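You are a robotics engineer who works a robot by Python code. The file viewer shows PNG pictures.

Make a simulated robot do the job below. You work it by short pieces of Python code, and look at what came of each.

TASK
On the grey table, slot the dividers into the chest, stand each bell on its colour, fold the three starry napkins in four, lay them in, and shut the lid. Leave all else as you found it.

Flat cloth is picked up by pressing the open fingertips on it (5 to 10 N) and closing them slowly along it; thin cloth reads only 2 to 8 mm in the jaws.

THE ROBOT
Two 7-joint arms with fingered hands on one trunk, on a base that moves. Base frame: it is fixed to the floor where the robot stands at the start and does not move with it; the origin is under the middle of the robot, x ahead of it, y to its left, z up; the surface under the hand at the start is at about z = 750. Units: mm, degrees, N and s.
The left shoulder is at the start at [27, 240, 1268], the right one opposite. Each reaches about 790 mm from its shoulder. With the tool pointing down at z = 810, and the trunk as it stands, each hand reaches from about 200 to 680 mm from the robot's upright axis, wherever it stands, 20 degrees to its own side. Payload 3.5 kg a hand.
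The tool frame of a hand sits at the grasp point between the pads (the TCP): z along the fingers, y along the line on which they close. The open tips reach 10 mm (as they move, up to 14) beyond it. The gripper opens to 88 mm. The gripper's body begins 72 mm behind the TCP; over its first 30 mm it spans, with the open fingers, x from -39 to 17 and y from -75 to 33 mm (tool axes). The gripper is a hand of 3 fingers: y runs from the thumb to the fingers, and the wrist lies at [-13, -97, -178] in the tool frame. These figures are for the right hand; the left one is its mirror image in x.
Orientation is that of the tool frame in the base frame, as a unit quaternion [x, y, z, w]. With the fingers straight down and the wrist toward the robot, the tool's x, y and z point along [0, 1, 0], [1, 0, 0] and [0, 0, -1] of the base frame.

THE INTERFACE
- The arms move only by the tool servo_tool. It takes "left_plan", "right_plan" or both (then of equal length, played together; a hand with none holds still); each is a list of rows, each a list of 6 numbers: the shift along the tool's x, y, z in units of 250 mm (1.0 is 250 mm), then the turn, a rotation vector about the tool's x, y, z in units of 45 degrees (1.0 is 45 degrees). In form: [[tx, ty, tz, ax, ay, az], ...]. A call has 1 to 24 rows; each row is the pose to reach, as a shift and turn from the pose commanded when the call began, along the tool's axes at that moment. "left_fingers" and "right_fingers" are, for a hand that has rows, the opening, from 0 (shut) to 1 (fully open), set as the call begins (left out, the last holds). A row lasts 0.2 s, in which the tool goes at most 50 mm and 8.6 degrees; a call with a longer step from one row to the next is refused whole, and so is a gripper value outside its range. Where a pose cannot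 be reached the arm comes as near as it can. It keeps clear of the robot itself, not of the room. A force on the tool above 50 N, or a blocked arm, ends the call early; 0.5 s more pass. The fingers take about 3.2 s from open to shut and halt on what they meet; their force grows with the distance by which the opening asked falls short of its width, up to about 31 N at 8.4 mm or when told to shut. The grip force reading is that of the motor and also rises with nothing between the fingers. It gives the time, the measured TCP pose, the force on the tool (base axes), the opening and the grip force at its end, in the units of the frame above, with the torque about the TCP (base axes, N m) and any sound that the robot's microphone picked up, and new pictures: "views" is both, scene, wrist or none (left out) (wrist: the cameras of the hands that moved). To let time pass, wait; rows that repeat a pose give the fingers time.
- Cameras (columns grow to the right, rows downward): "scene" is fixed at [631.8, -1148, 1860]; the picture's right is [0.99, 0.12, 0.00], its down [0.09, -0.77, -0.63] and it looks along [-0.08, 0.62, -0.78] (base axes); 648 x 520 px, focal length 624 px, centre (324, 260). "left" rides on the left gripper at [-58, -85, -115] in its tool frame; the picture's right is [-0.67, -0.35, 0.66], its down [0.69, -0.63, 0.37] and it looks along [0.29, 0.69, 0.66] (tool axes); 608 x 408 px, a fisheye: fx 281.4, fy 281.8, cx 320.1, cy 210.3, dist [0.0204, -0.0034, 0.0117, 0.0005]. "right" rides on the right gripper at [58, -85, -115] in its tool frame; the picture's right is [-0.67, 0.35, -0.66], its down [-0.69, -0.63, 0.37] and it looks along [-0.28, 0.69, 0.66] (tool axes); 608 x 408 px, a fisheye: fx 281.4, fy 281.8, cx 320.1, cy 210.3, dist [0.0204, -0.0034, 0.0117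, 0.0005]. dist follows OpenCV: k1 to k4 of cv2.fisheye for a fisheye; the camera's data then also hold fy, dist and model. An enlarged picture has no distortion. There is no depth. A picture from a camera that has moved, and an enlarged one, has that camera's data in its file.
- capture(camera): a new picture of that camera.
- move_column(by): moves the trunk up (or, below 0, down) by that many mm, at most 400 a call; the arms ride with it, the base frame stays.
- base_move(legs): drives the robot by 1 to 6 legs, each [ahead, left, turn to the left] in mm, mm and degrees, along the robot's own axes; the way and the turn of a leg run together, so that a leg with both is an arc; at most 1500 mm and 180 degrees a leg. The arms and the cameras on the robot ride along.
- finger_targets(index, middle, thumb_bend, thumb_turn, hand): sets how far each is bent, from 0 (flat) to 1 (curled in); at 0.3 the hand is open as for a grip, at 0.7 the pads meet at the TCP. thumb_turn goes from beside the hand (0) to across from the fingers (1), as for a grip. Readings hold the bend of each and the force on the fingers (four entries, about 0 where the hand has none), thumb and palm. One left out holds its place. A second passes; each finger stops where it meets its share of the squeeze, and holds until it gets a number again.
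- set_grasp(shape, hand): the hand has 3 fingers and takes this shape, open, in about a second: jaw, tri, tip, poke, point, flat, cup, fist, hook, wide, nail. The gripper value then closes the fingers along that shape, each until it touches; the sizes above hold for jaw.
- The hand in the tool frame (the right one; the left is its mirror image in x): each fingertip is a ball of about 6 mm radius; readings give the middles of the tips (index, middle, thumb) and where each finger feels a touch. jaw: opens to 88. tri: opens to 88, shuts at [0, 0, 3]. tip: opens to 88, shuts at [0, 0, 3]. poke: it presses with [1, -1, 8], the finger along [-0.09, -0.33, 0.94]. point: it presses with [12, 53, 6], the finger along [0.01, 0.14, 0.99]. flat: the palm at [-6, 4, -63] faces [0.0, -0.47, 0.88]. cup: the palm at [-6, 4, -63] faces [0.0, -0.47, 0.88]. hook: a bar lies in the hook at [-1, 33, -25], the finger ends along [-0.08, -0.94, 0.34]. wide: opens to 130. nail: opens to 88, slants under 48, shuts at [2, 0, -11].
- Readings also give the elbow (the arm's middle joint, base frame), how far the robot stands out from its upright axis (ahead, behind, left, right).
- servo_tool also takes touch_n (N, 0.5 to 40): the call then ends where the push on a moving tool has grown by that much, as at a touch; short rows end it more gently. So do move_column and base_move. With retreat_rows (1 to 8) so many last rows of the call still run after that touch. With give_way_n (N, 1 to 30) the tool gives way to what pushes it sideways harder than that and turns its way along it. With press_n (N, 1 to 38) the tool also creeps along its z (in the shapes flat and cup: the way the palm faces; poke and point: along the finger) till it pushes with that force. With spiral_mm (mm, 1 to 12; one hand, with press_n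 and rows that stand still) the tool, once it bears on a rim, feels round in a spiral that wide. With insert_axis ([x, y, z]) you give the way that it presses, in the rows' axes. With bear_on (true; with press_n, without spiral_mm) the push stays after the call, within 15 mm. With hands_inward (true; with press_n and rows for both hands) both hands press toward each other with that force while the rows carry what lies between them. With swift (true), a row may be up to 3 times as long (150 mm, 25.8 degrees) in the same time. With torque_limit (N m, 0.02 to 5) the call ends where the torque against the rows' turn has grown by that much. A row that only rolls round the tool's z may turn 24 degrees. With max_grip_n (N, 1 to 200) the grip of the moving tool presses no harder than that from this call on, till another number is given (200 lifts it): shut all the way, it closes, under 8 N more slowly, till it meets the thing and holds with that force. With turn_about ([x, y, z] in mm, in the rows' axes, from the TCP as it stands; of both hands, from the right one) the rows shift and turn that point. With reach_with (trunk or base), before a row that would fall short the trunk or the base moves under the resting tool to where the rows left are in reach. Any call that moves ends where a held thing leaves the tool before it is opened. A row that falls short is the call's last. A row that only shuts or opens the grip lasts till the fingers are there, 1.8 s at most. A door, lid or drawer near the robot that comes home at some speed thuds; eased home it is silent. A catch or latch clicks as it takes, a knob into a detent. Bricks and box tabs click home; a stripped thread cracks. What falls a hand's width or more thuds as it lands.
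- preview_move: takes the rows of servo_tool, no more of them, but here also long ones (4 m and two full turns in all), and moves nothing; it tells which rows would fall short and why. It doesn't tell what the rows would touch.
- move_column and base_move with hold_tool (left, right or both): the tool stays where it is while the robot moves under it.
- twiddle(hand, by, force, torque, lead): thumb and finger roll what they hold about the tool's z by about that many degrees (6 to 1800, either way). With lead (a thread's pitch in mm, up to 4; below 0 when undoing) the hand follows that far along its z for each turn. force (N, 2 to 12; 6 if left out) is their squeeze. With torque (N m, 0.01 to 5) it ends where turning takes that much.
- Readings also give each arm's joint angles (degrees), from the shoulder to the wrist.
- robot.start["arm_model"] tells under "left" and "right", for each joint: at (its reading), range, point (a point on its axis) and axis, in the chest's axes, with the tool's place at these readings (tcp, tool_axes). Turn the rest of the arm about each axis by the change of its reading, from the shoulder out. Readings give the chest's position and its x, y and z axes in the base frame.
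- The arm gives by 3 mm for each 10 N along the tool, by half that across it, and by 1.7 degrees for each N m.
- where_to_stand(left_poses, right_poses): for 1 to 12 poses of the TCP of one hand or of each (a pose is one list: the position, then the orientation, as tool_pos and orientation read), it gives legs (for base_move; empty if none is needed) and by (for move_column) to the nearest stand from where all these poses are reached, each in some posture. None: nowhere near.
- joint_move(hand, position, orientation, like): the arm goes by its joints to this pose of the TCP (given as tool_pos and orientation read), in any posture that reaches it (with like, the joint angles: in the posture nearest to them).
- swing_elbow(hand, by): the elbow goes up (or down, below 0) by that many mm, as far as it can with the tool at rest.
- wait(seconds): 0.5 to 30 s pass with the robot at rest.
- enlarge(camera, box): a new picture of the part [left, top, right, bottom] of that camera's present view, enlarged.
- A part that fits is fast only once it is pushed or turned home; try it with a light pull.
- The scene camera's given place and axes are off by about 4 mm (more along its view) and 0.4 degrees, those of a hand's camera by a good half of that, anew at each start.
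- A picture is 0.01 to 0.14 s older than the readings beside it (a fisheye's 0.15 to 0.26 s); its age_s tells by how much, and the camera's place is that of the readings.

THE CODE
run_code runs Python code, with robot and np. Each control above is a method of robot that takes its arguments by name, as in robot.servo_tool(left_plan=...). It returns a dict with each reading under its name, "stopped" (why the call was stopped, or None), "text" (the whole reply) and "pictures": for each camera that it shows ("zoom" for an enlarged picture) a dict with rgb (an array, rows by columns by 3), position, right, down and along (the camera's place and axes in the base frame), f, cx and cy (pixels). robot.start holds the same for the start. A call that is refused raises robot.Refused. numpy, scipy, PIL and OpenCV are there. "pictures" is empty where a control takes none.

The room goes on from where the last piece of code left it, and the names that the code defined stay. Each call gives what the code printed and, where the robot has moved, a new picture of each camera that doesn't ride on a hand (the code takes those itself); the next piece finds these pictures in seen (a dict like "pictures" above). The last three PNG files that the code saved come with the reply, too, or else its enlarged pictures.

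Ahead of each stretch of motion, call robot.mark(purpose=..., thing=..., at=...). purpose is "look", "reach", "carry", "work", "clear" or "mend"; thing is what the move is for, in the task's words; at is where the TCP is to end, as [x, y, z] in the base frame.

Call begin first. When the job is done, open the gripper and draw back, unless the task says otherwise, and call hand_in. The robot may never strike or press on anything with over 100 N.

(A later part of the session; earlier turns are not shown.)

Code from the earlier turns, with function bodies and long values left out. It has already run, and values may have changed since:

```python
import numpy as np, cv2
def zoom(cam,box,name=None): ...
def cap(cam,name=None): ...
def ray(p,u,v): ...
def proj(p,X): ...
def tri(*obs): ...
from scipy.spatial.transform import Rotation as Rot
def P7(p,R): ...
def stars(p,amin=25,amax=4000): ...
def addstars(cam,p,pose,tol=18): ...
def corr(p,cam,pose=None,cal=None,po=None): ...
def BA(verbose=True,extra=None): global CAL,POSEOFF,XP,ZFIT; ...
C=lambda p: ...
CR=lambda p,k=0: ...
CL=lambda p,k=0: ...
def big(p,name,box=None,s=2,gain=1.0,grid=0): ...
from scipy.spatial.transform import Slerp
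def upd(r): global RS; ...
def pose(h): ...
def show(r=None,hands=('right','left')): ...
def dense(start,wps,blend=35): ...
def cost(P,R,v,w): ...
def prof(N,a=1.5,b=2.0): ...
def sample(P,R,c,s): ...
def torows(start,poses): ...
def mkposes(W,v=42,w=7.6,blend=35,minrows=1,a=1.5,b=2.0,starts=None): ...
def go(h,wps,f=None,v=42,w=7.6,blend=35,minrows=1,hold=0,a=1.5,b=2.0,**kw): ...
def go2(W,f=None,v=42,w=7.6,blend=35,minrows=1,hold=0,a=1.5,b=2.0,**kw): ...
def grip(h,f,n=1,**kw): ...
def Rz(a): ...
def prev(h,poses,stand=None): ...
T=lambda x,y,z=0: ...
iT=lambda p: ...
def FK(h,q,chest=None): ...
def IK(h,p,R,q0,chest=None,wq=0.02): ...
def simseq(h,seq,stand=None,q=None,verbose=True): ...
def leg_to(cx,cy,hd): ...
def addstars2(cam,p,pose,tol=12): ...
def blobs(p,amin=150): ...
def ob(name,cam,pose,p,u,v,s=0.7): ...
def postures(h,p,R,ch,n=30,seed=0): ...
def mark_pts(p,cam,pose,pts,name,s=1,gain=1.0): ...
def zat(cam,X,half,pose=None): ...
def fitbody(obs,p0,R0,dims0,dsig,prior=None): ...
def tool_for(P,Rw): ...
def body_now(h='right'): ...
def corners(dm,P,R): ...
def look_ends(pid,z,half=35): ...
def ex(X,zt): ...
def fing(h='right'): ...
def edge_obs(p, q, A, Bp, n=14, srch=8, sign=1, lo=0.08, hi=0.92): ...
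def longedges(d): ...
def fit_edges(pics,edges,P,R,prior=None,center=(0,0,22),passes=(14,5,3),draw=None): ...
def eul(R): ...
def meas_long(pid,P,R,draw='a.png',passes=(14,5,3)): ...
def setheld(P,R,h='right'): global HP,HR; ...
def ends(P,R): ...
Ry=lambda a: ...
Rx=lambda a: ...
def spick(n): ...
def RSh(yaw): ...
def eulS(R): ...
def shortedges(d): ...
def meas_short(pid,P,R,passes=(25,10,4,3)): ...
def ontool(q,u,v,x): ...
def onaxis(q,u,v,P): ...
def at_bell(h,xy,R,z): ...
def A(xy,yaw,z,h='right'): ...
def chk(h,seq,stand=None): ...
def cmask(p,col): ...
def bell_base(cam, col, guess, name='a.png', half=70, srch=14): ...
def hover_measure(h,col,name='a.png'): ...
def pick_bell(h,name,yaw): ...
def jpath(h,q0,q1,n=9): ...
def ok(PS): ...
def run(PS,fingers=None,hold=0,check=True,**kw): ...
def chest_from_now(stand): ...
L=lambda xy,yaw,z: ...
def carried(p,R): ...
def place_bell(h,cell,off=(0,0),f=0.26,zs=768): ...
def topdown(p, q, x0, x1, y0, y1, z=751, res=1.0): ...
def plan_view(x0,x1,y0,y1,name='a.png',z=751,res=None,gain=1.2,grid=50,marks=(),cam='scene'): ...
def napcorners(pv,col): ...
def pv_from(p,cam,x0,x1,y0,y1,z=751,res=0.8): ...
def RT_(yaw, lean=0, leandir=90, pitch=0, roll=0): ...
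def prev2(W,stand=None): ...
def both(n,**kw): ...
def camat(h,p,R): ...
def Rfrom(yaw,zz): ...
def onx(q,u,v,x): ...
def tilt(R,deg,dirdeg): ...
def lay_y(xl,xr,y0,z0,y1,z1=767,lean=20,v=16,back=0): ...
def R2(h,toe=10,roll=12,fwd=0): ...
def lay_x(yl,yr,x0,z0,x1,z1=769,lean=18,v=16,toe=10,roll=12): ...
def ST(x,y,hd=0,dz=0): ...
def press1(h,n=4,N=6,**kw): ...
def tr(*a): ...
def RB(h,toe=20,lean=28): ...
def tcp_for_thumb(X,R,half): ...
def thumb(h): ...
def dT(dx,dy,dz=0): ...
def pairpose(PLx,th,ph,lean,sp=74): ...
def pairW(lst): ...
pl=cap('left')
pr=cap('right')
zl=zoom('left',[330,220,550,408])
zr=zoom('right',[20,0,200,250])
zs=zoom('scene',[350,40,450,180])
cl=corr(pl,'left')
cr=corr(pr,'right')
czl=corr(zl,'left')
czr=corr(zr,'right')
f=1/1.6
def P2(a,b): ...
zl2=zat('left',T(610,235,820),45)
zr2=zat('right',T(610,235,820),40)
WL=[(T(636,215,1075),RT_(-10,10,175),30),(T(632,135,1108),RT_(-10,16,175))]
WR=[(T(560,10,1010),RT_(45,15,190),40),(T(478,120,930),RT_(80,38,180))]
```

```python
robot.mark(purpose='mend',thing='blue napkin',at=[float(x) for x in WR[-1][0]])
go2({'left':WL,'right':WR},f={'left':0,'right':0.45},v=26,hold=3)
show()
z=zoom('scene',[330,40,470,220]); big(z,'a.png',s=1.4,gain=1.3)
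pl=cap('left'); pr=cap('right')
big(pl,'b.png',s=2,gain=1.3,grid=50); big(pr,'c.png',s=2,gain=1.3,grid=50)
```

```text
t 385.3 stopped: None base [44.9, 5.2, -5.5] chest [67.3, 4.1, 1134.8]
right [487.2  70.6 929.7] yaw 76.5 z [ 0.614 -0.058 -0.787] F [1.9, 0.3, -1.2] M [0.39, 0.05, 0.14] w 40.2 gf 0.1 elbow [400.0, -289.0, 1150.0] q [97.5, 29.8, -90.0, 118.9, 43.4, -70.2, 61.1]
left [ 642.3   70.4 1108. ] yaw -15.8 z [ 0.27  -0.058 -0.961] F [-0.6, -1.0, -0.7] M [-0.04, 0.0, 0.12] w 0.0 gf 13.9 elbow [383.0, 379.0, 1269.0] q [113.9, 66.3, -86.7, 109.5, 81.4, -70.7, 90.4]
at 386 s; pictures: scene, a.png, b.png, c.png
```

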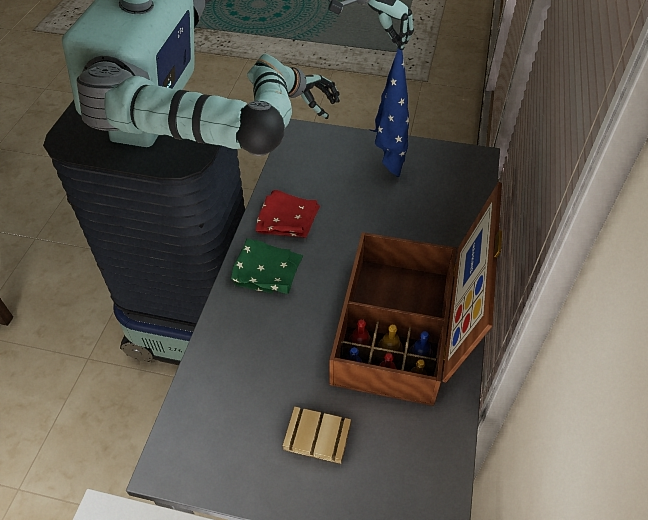

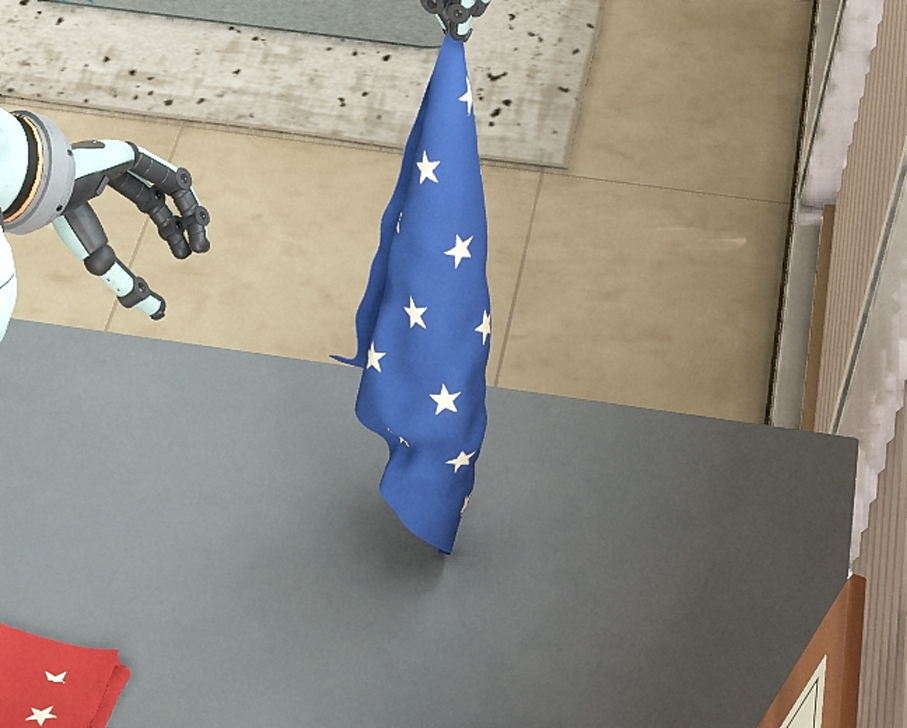

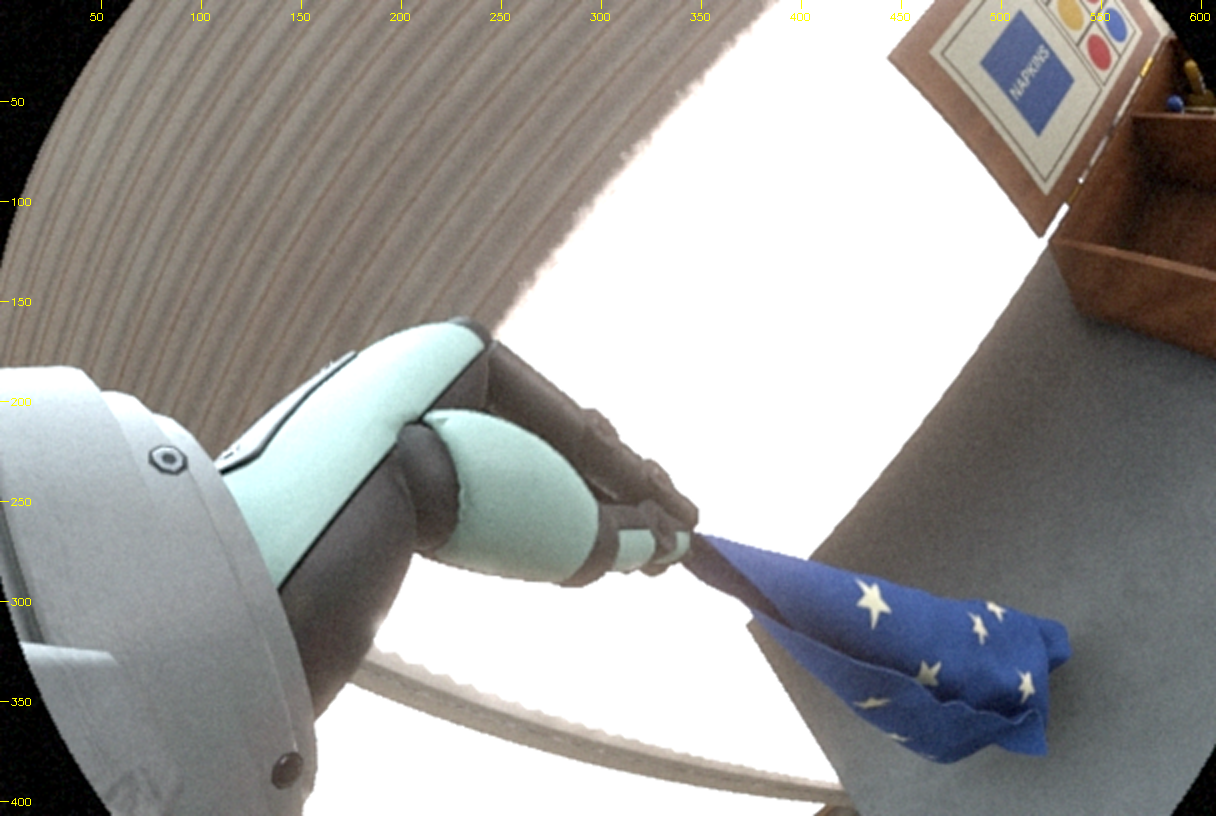

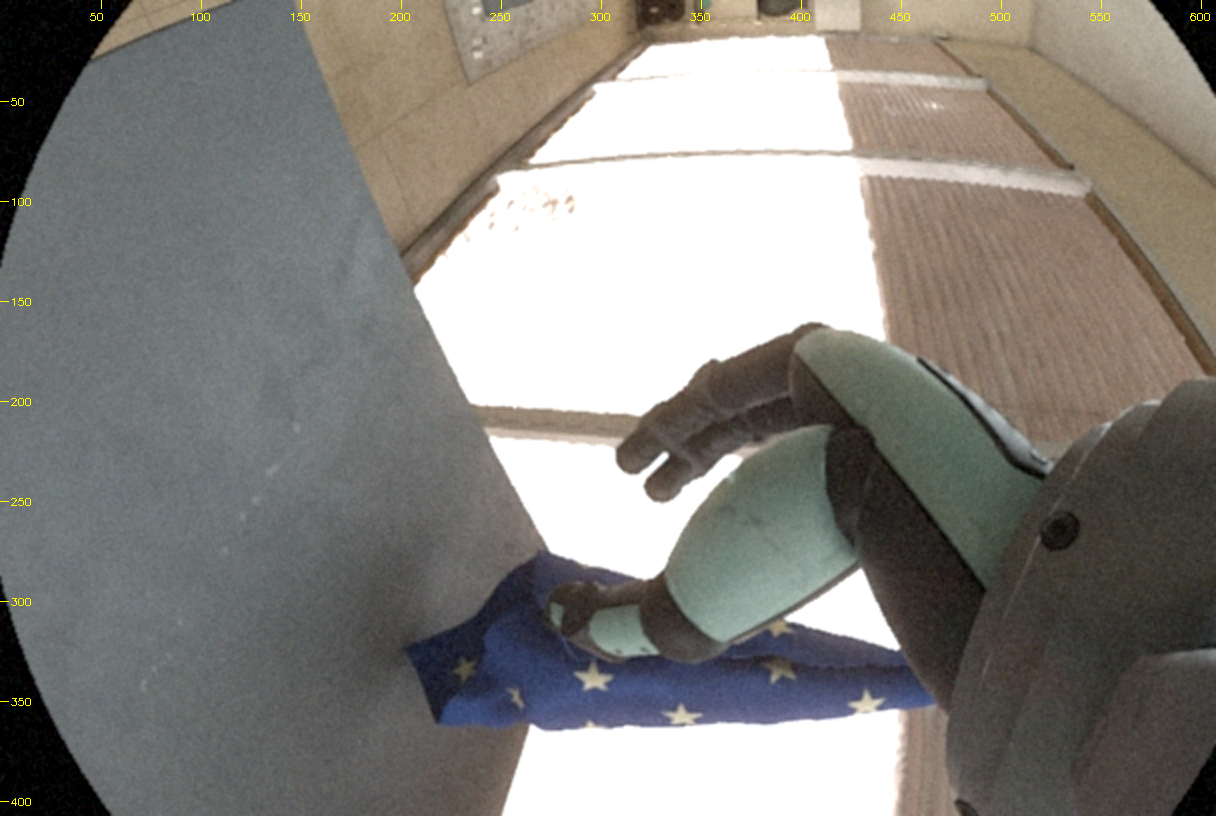

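```python
zl=zoom('left',[400,280,550,408]); big(zl,'b.png',s=1.5,gain=1.3,grid=50)
zr=zoom('right',[200,250,400,390]); big(zr,'c.png',s=1.5,gain=1.6,grid=50)
zs=zoom('scene',[355,90,425,160]); big(zs,'a.png',s=1.5,gain=1.3,grid=50)
czl=corr(zl,'left'); czr=corr(zr,'right'); czs=corr(zs,'scene')
```

```text
at 386 s; pictures: b.png, c.png, a.png
```

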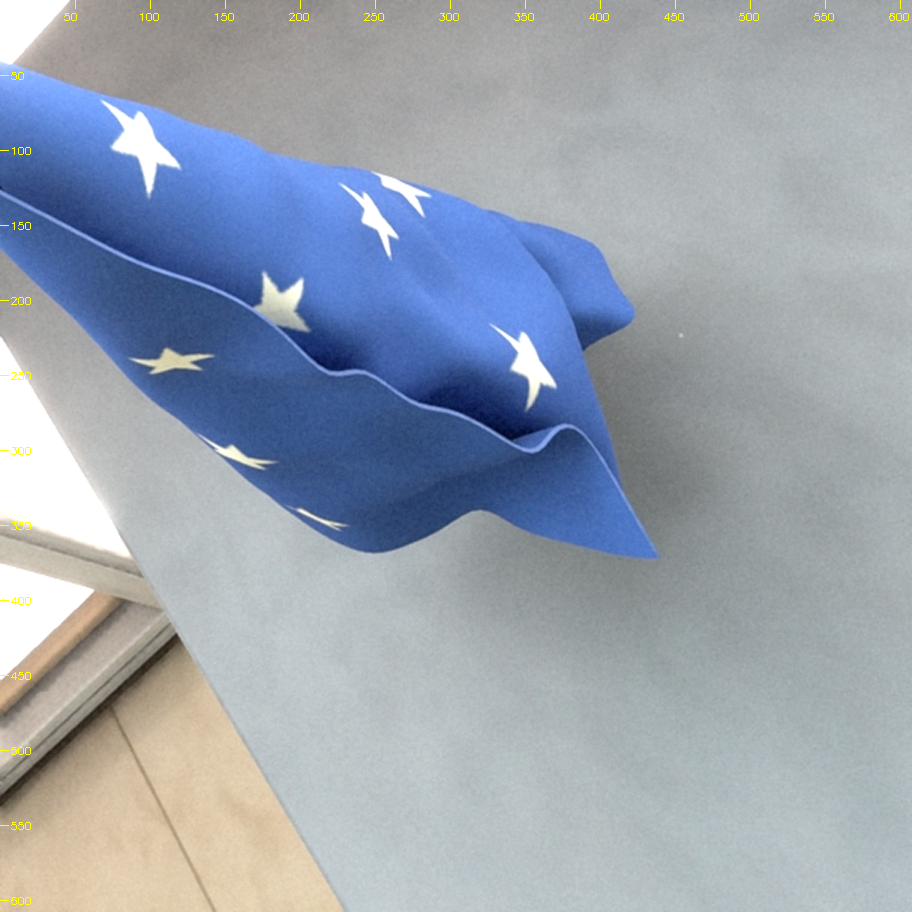

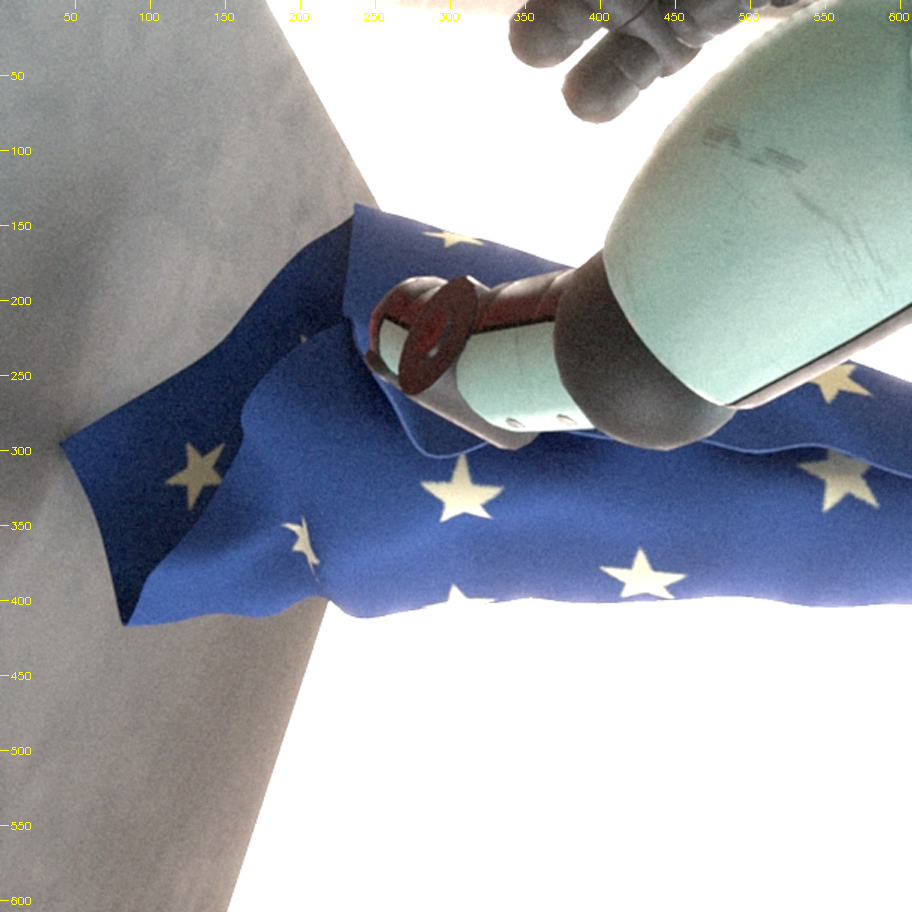

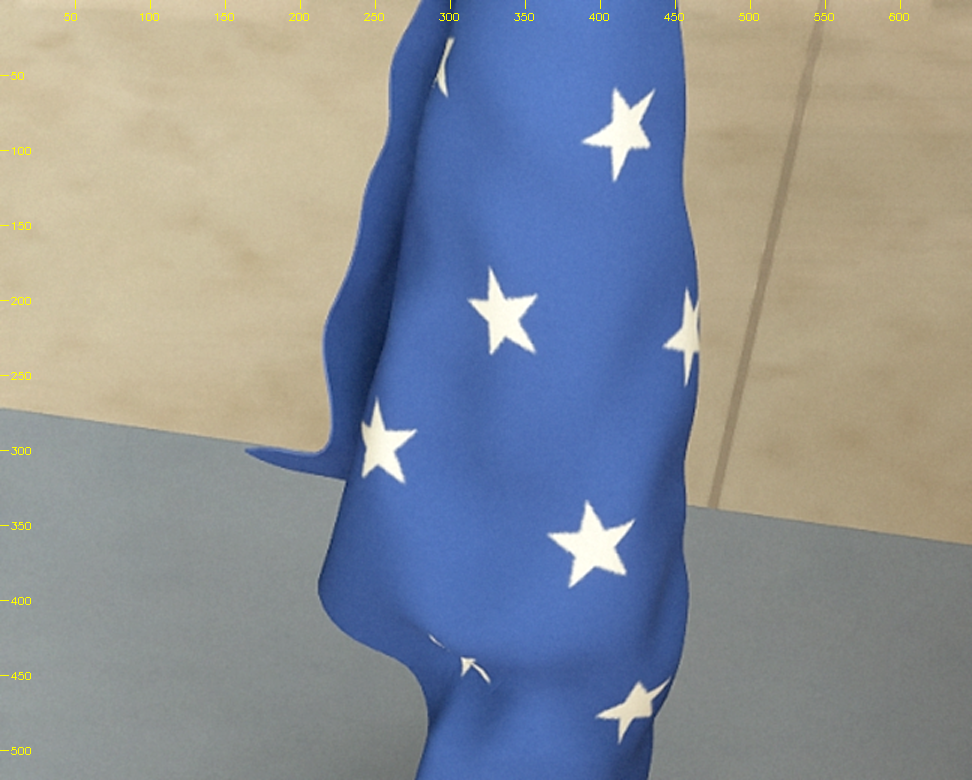

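```python
print('tip',tr((czl,438,371),(czs,164,300)))
print('bendAD',tr((czl,378,283),(czr,291,304)),tr((czl,378,283),(czs,218,299)))
print('bendDC',tr((czl,318,340),(czr,229,211)))
print('DC turn',tr((czl,250,367),(czr,237,136)))
print('star B side',tr((czl,353,247),(czr,308,327)),tr((czr,308,327),(czs,256,295)))
print('starD',tr((czl,213,345),(czr,302,158)))
X,_=tri((czl,438,371),(czs,164,300)); print(proj(czr,X))
for uv in [(352,300),(300,273),(240,247),(220,248)]:
    o,d=ray(czl,*uv)
    print(uv,[ (iT(o+d*s).round(),np.round(proj(czr,o+d*s))) for s in np.linspace(300,380,5)])
```

```text
tip (array([576., 120., 877.]), [0.0, 0.0])
bendAD (array([596., 110., 890.]), [0.3, 0.3]) (array([596., 111., 889.]), [1.0, 1.0])
bendDC (array([607., 144., 850.]), [1.4, 1.4])
DC turn (array([618., 179., 836.]), [1.8, 1.8])
star B side (array([605., 107., 896.]), [0.3, 0.3]) (array([607., 107., 895.]), [0.0, 0.0])
starD (array([621., 176., 868.]), [0.2, 0.2])
[248.177 246.683]
(352, 300) [(array([593., 120., 906.]), array([339., 280.])), (array([598., 121., 887.]), array([292., 272.])), (array([604., 123., 868.]), array([249., 263.])), (array([609., 125., 848.]), array([210., 256.])), (array([615., 126., 829.]), array([173., 249.]))]
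(300, 273) [(array([605., 125., 910.]), array([360., 280.])), (array([611., 127., 891.]), array([316., 272.])), (array([618., 129., 872.]), array([276., 264.])), (array([624., 131., 854.]), array([238., 257.])), (array([630., 133., 835.]), array([204., 250.]))]
(240, 247) [(array([619., 133., 916.]), array([387., 276.])), (array([626., 135., 898.]), array([345., 267.])), (array([634., 138., 879.]), array([308., 260.])), (array([641., 140., 861.]), array([273., 253.])), (array([648., 143., 842.]), array([241., 247.]))]
(220, 248) [(array([622., 138., 918.]), array([396., 266.])), (array([630., 141., 900.]), array([355., 257.])), (array([637., 144., 882.]), array([319., 250.])), (array([645., 147., 863.]), array([285., 243.])), (array([652., 150., 845.]), array([253., 236.]))]
at 386 s; pictures: none, as the robot has not moved
```

```python
def vT(v): v=np.array(v,float); return T(v[0],v[1],0)+np.array([0,0,v[2]])
tip=np.array([576,120,877.]); u_=np.array([20,-9,13.]); u_/=np.linalg.norm(u_); v_=np.array([31,24,-27.]); v_-=u_*(u_@v_); v_/=np.linalg.norm(v_); n_=np.cross(u_,v_)
zt=np.cos(np.radians(17))*v_+np.sin(np.radians(17))*u_
Rg=np.column_stack([vT(np.cross(n_,zt)),vT(n_),vT(zt)])
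Pp=tip+11*u_+15*v_
Pg=T(*Pp)-Rg@np.array([-2,0,3.])
print(n_,zt,iT(Pg), 'bulge',tr((czs,212,392),(czr,162,275)))
W=[(Pg-Rg[:,2]*55,Rg,20),(Pg,Rg)]
print(prev2({'right':[w[:2] for w in W]}))
robot.mark(purpose='reach',thing='blue napkin',at=[float(x) for x in Pg])
go('right',W,f=0.36,v=22,hold=3)
show(hands=('right',))
zl=zoom('left',[420,280,570,408]); big(zl,'b.png',s=1.5,gain=1.3,grid=50)
zr=zoom('right',[220,170,400,350]); big(zr,'c.png',s=1.5,gain=1.5,grid=50)
zs=zoom('scene',[345,90,415,160]); big(zs,'a.png',s=1.5,gain=1.3,grid=50)
```

```text
[-0.057  0.778  0.626] [ 0.82   0.394 -0.415] [590.293 123.715 873.684] bulge (array([594., 112., 844.]), [3.3, 3.3])
every row is in reach
t 388.8 stopped: None base [44.9, 5.2, -5.5] chest [67.6, 3.8, 1133.6]
right [600.1  63.3 873.8] yaw 88.1 z [ 0.857  0.303 -0.417] F [2.4, -0.6, -1.6] M [0.32, -0.16, 0.18] w 29.2 gf 0.1 elbow [343.0, -327.0, 982.0] q [64.0, 28.0, -79.9, 90.7, -50.6, -36.5, 90.0]
at 389 s; pictures: scene, b.png, c.png, a.png
```

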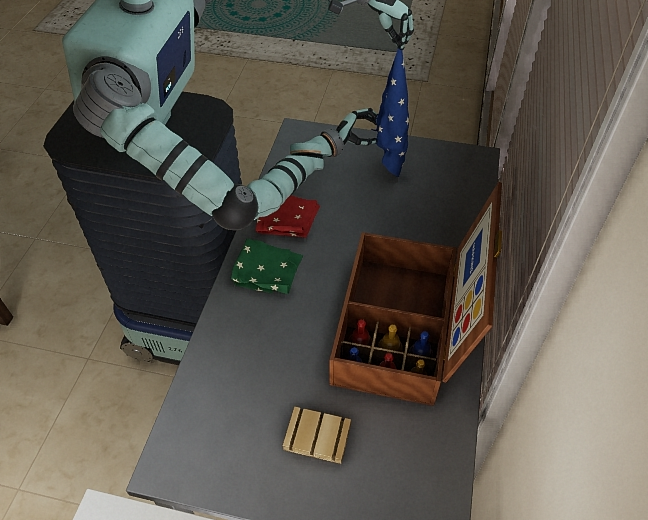

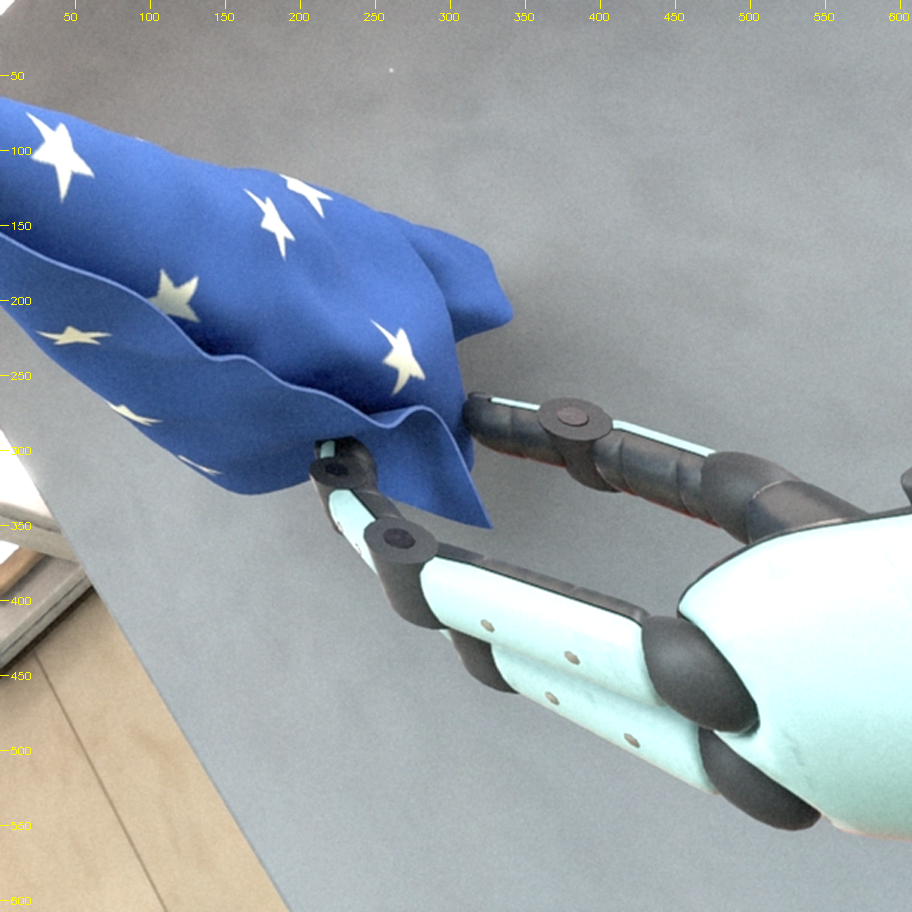

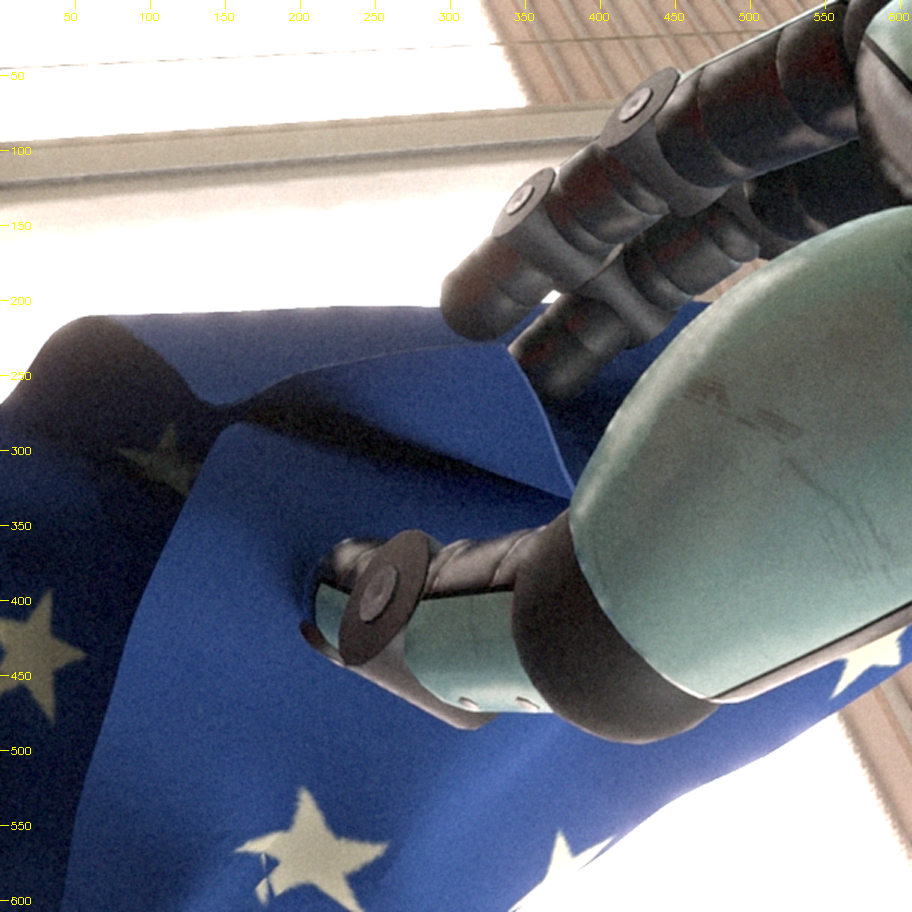

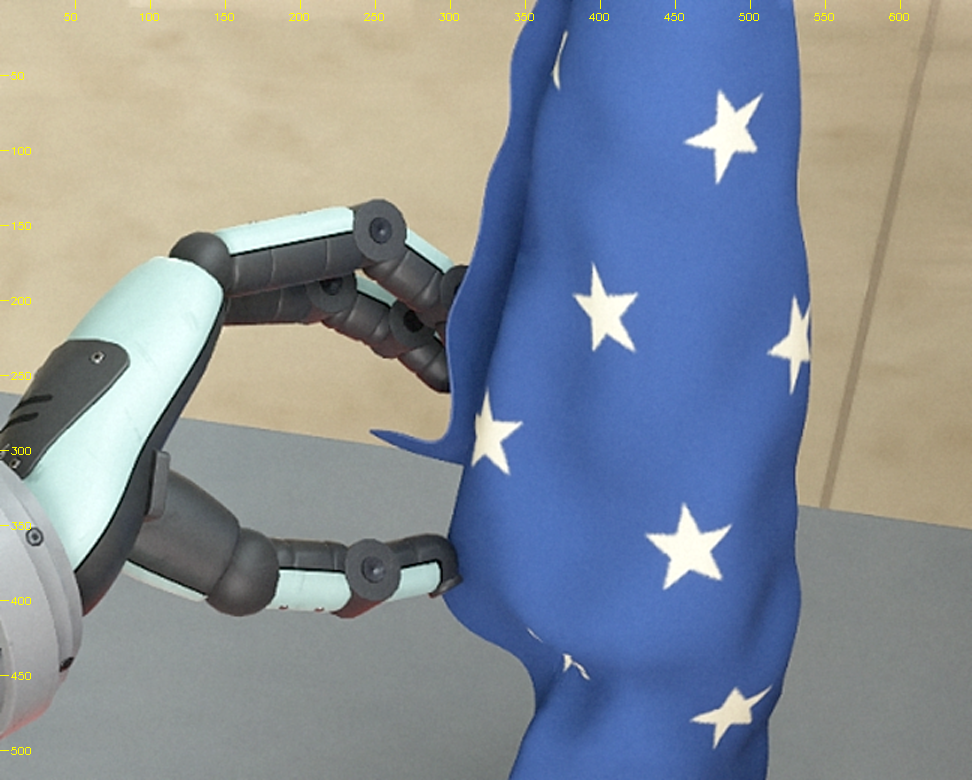

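```python
czl=corr(zl,'left'); czr=corr(zr,'right'); czs=corr(zs,'scene')
p,R=pose('right')
def intool(*o): X,e=tri(*o); return (R.T@(X-p)).round(1),iT(X).round(),e
print('tip',intool((czl,328,351),(czs,247,288),(czr,337,229)))
print('bendAD',intool((czl,285,271),(czs,297,290)))
print('thumbtip',intool((czl,322,277),(czs,292,373),(czr,237,383)))
fing('right')
```

```text
tip (array([  6.5,   5.6, -11.3]), array([577., 126., 878.]), [0.2, 0.4, 0.3])
bendAD (array([-17.8,   2.6,  -5.4]), array([596., 114., 890.]), [0.7, 0.7])
thumbtip (array([  0.2, -20.4,   5.9]), array([597., 110., 858.]), [1.6, 0.1, 1.7])
388.8 [[5.1, 22.0, 4.4], [-8.9, 22.3, 4.0], [0.5, -21.9, 3.3]] [0.1, 0.0, 0.1, 0.1, 0.1, 0.0] [None, None, [2.9, -22.3, 10.5]] 0.1
at 389 s; pictures: none, as the robot has not moved
```

```python
robot.mark(purpose='reach',thing='blue napkin',at=[float(x) for x in p+R@np.array([-3,4,1.5])])
row=[-3/250,4/250,1.5/250,0,0,0]
upd(robot.servo_tool(right_plan=[[x*0.6 for x in row]]+[row]*7,right_fingers=0,max_grip_n=14))
show(hands=('right',)); fing('right')
zl=zoom('left',[420,280,570,408]); big(zl,'b.png',s=1.5,gain=1.3,grid=50)
zr=zoom('right',[220,170,400,350]); big(zr,'c.png',s=1.5,gain=1.5,grid=50)
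zs=zoom('scene',[345,90,415,160]); big(zs,'a.png',s=1.5,gain=1.3,grid=50)
```

```text
t 390.9 stopped: None base [44.9, 5.2, -5.5] chest [67.6, 3.8, 1133.6]
right [603.2  64.6 876.9] yaw 88.1 z [ 0.857  0.303 -0.417] F [1.3, -0.6, -2.9] M [0.56, -0.52, 0.11] w 0.0 gf 14.0 elbow [345.0, -326.0, 984.0] q [64.6, 27.8, -79.7, 90.3, -50.2, -36.2, 89.8]
390.9 [[4.9, -0.2, 2.7], [-10.1, -0.7, 2.6], [-0.7, -5.5, 2.6]] [0.0, 0.0, 0.0, 0.1, 0.0, 0.0] [None, None, [2.9, -22.3, 10.5]] 14.0
at 392 s; pictures: scene, b.png, c.png, a.png
```

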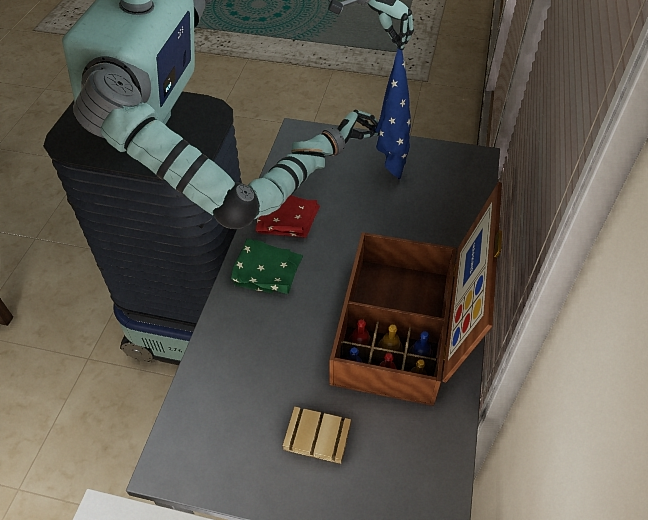

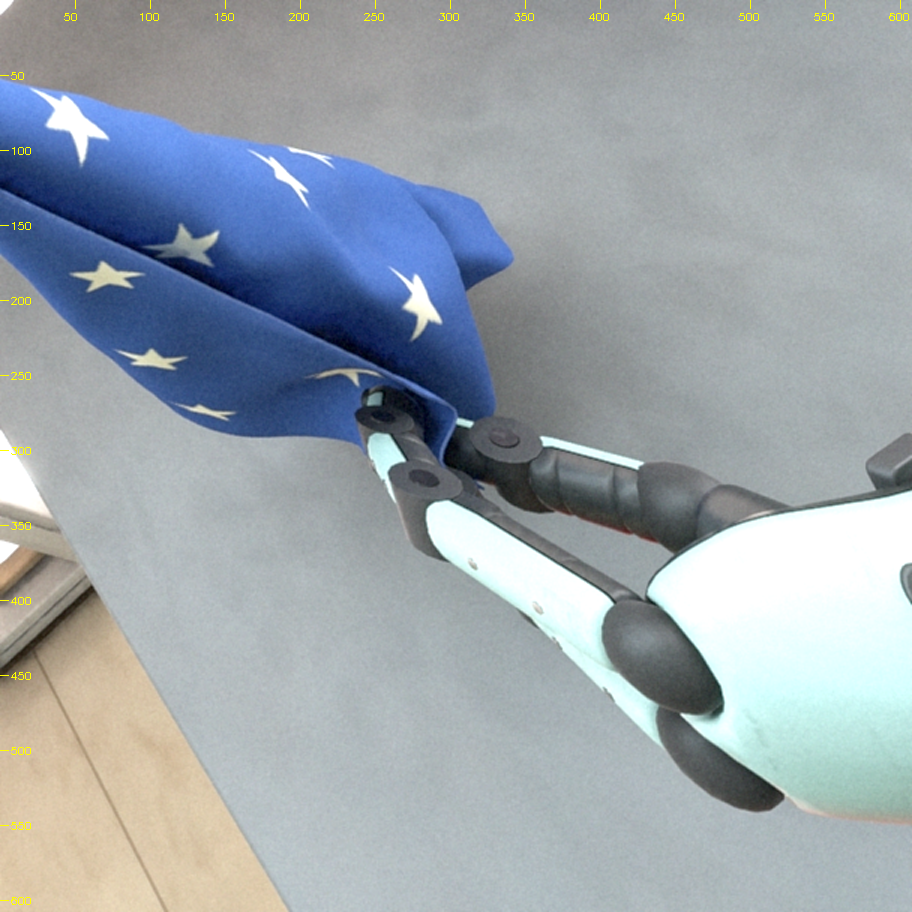

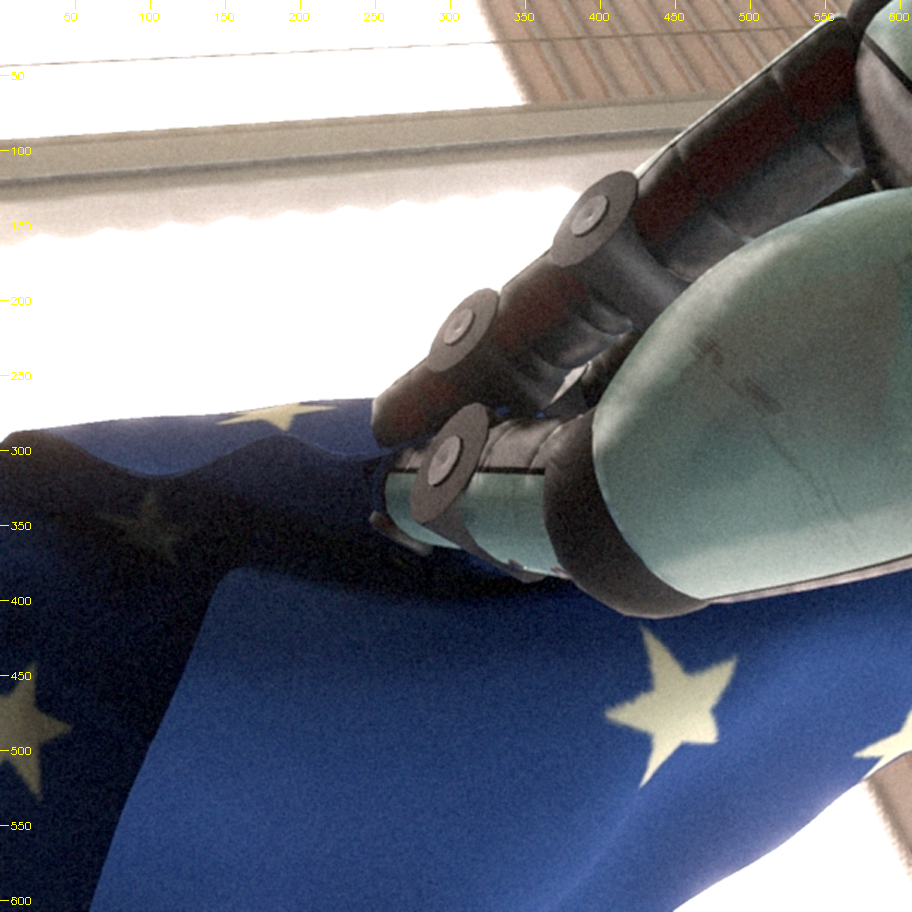

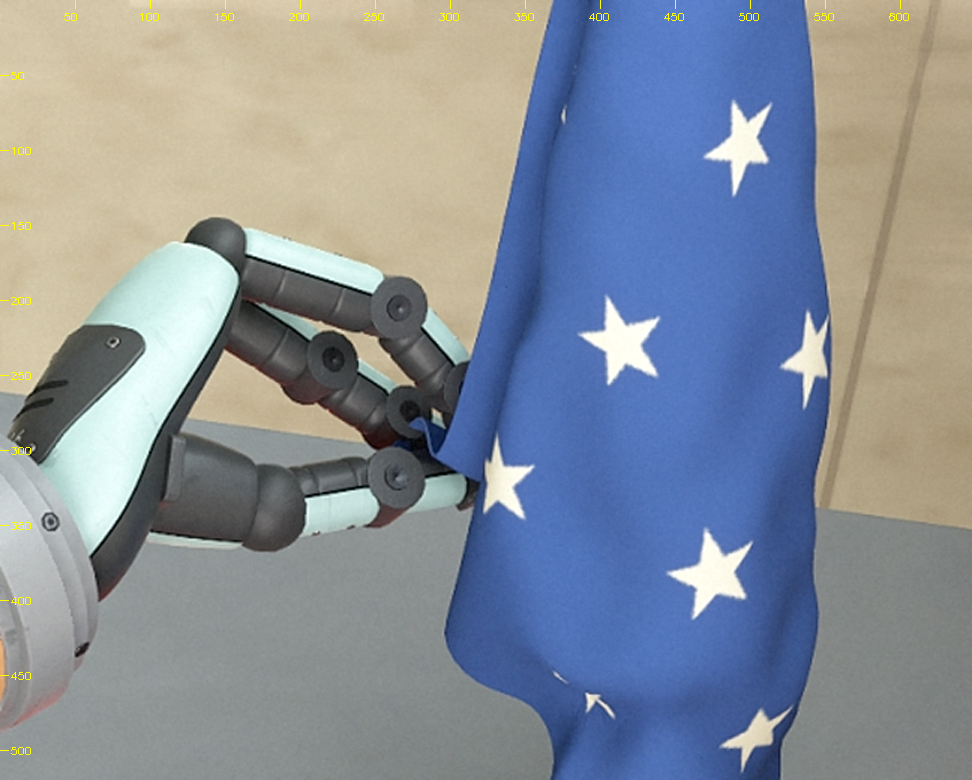

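```python
print([ (j['range']) for j in robot.start['arm_model']['left']['joints']] if 'joints' in robot.start['arm_model']['left'] else robot.start['arm_model']['left'])
for yw in (10,25,40,55):
  for ln in (0,15):
    P=[(T(628,160,1070),RT_(yw/2,ln,180)),(T(628,175,1035),RT_(yw,ln,180)),(T(628,120,950),RT_(yw,ln,180)),(T(628,90,880),RT_(yw,ln,180)),(T(628,215,775),RT_(yw,ln,180))]
    print(yw,ln,prev2({'left':P})[:300])
```

```text
{'at': [19.45, 0.27, -40.41, 104.94, 20.92, -110.7, 79.79], 'range': [[-66.0, 170.0], [-23.0, 147.0], [-147.0, 147.0], [2.0, 144.0], [-164.0, 164.0], [-164.0, 164.0], [-172.0, 172.0]], 'point': [[38.6, 175.2, 0.8], [45.3, 242.3, 1.8], [74.2, 241.1, -83.8], [160.4, 217.6, -276.8], [224.6, 148.6, -258.8], [331.5, 14.0, -168.0], [366.2, 14.0, -210.7]], 'axis': [[0.0002, -0.9559, -0.2938], [0.9426, -0.0979, 0.3193], [-0.3196, 0.013, 0.9475], [-0.6849, -0.6942, -0.2215], [-0.5503, 0.692, -0.4672], [-0.9769, -0.1542, -0.1482], [-0.6301, 0.0016, 0.7765]], 'slides': [False, False, False, False, False, False, False], 'tcp': [434.7, 1.0, -342.2], 'tool_axes': [[-0.0003, 1.0, -0.0023], [0.9994, 0.0004, 0.0359], [0.0359, -0.0023, -0.9994]]}
10 0 every row is in reach
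10 15 every row is in reach
25 0 every row is in reach
25 15 left hand would fall short: row 5 (row 5: the arm would meet the other arm; short by 85.0 mm and 0.0 degrees; another posture of the arm reaches the last pose; with reach_with the robot looks for a place from which the rows are in reach)
40 0 left hand would fall short: row 5 (row 5: the arm would meet the other arm; short by 54.0 mm and 0.0 degrees; another posture of the arm reaches the last pose; with reach_with the robot looks for a place from which the rows are in reach)
40 15 left hand would fall short: row 5 (row 5: the arm would meet the other arm; short by 96.0 mm and 0.0 degrees; another posture of the arm reaches the last pose; with reach_with the robot looks for a place from which the rows are in reach)
55 0 left hand would fall short: row 5 (row 5: the arm would meet the other arm; short by 51.0 mm and 0.0 degrees; the last pose is in reach with the trunk moved by -50.0 mm; with reach_with the robot looks for a place from which the rows are in reach)
55 15 left hand would fall short: row 5 (row 5: the arm would meet the other arm; short by 92.0 mm and 0.0 degrees; the last pose is in reach with the trunk moved by -50.0 mm; with reach_with the robot looks for a place from which the rows are in reach)
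at 392 s; pictures: scene
```

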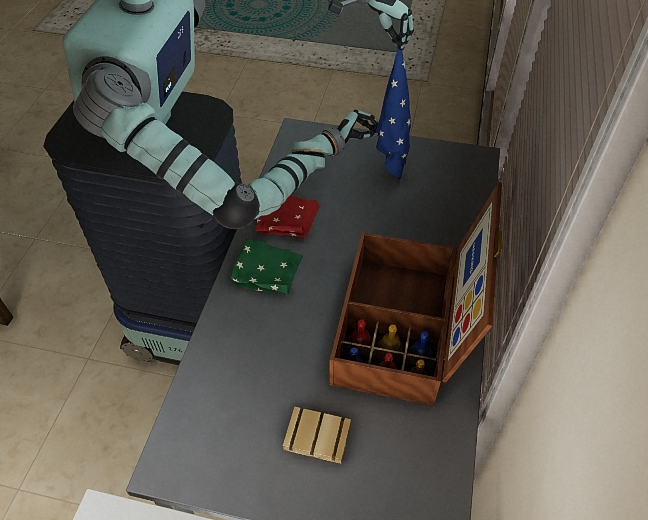

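```python
p,R=pose('right'); Rend=RT_(85,15,180)
sl=Slerp([0,1],Rot.from_matrix([R,Rend]))
WL=[];WR=[]
for ph,zl_,yl_,yw,ln in [(30,1106,122,0,15),(50,1102,102,15,12),(70,1075,75,32,8),(90,1035,50,48,4)]:
    Lp=np.array([631,yl_,zl_]); d=224
    Rp=Lp+np.array([-d*np.sin(np.radians(ph)),-8*(90-ph)/80,-d*np.cos(np.radians(ph))])
    WL.append((T(*Lp),RT_(yw,ln,180),40)); WR.append((T(*Rp),sl((ph-10)/80).as_matrix(),40))
print(prev2({'left':[w[:2] for w in WL],'right':[w[:2] for w in WR]}))
PS=mkposes({'left':WL,'right':WR},v=26)
print([round(float(np.linalg.norm(a[0]-b[0]))) for a,b in zip(PS['left'],PS['right'])])
# whole lay preview
ext=[(110,940,-10),(185,880,-15),(110,840,10),(55,778,22)]
print(prev2({'left':[w[:2] for w in WL]+[(T(631,y,z),RT_(48,l,-90)) for y,z,l in ext],'right':[w[:2] for w in WR]+[(T(407,y,z),tilt(RT_(85,l,-90),12,180)) for y,z,l in ext]}))
```

```text
every row is in reach
[231, 225, 222, 220, 217, 214, 213, 214, 216, 219, 222, 224]
every row is in reach
at 392 s; pictures: scene
```

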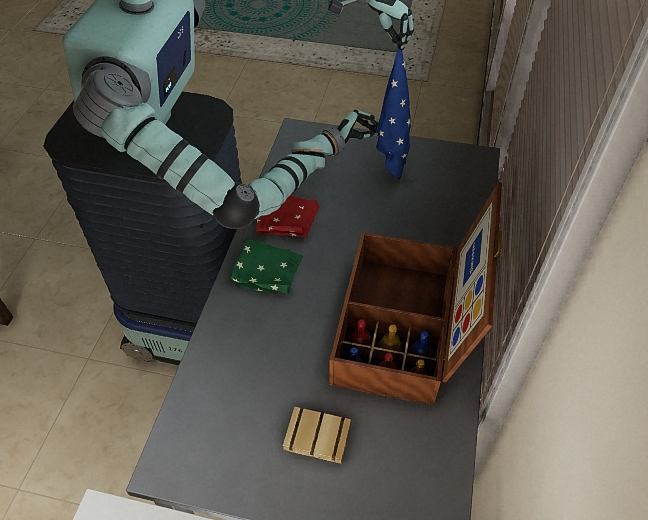

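```python
robot.mark(purpose='work',thing='blue napkin',at=[float(x) for x in WR[-1][0]])
go2({'left':WL,'right':WR},v=22,hold=3)
show()
z=zoom('scene',[250,40,470,260]); big(z,'a.png',s=1.4,gain=1.3)
pl=cap('left'); pr=cap('right')
big(pl,'b.png',s=2,gain=1.3,grid=50); big(pr,'c.png',s=2,gain=1.3,grid=50)
```

```text
t 396.0 stopped: None base [44.9, 5.2, -5.5] chest [67.1, 3.0, 1134.7]
right [ 410.2    9.6 1035.1] yaw 79.5 z [ 0.26  -0.026 -0.965] F [0.2, -0.5, -0.6] M [0.26, 0.03, 0.0] w 0.0 gf 14.0 elbow [326.0, -345.0, 1323.0] q [129.0, 51.4, -98.1, 130.2, 87.6, -37.9, 40.1]
left [ 632.6  -12.3 1034.3] yaw 42.1 z [ 0.07  -0.    -0.998] F [0.2, 0.4, 0.3] M [-0.09, 0.0, 0.24] w 0.0 gf 13.8 elbow [419.0, 185.0, 1280.0] q [124.0, 29.0, -103.5, 78.4, 119.4, -106.9, 153.9]
at 397 s; pictures: scene, a.png, b.png, c.png
```

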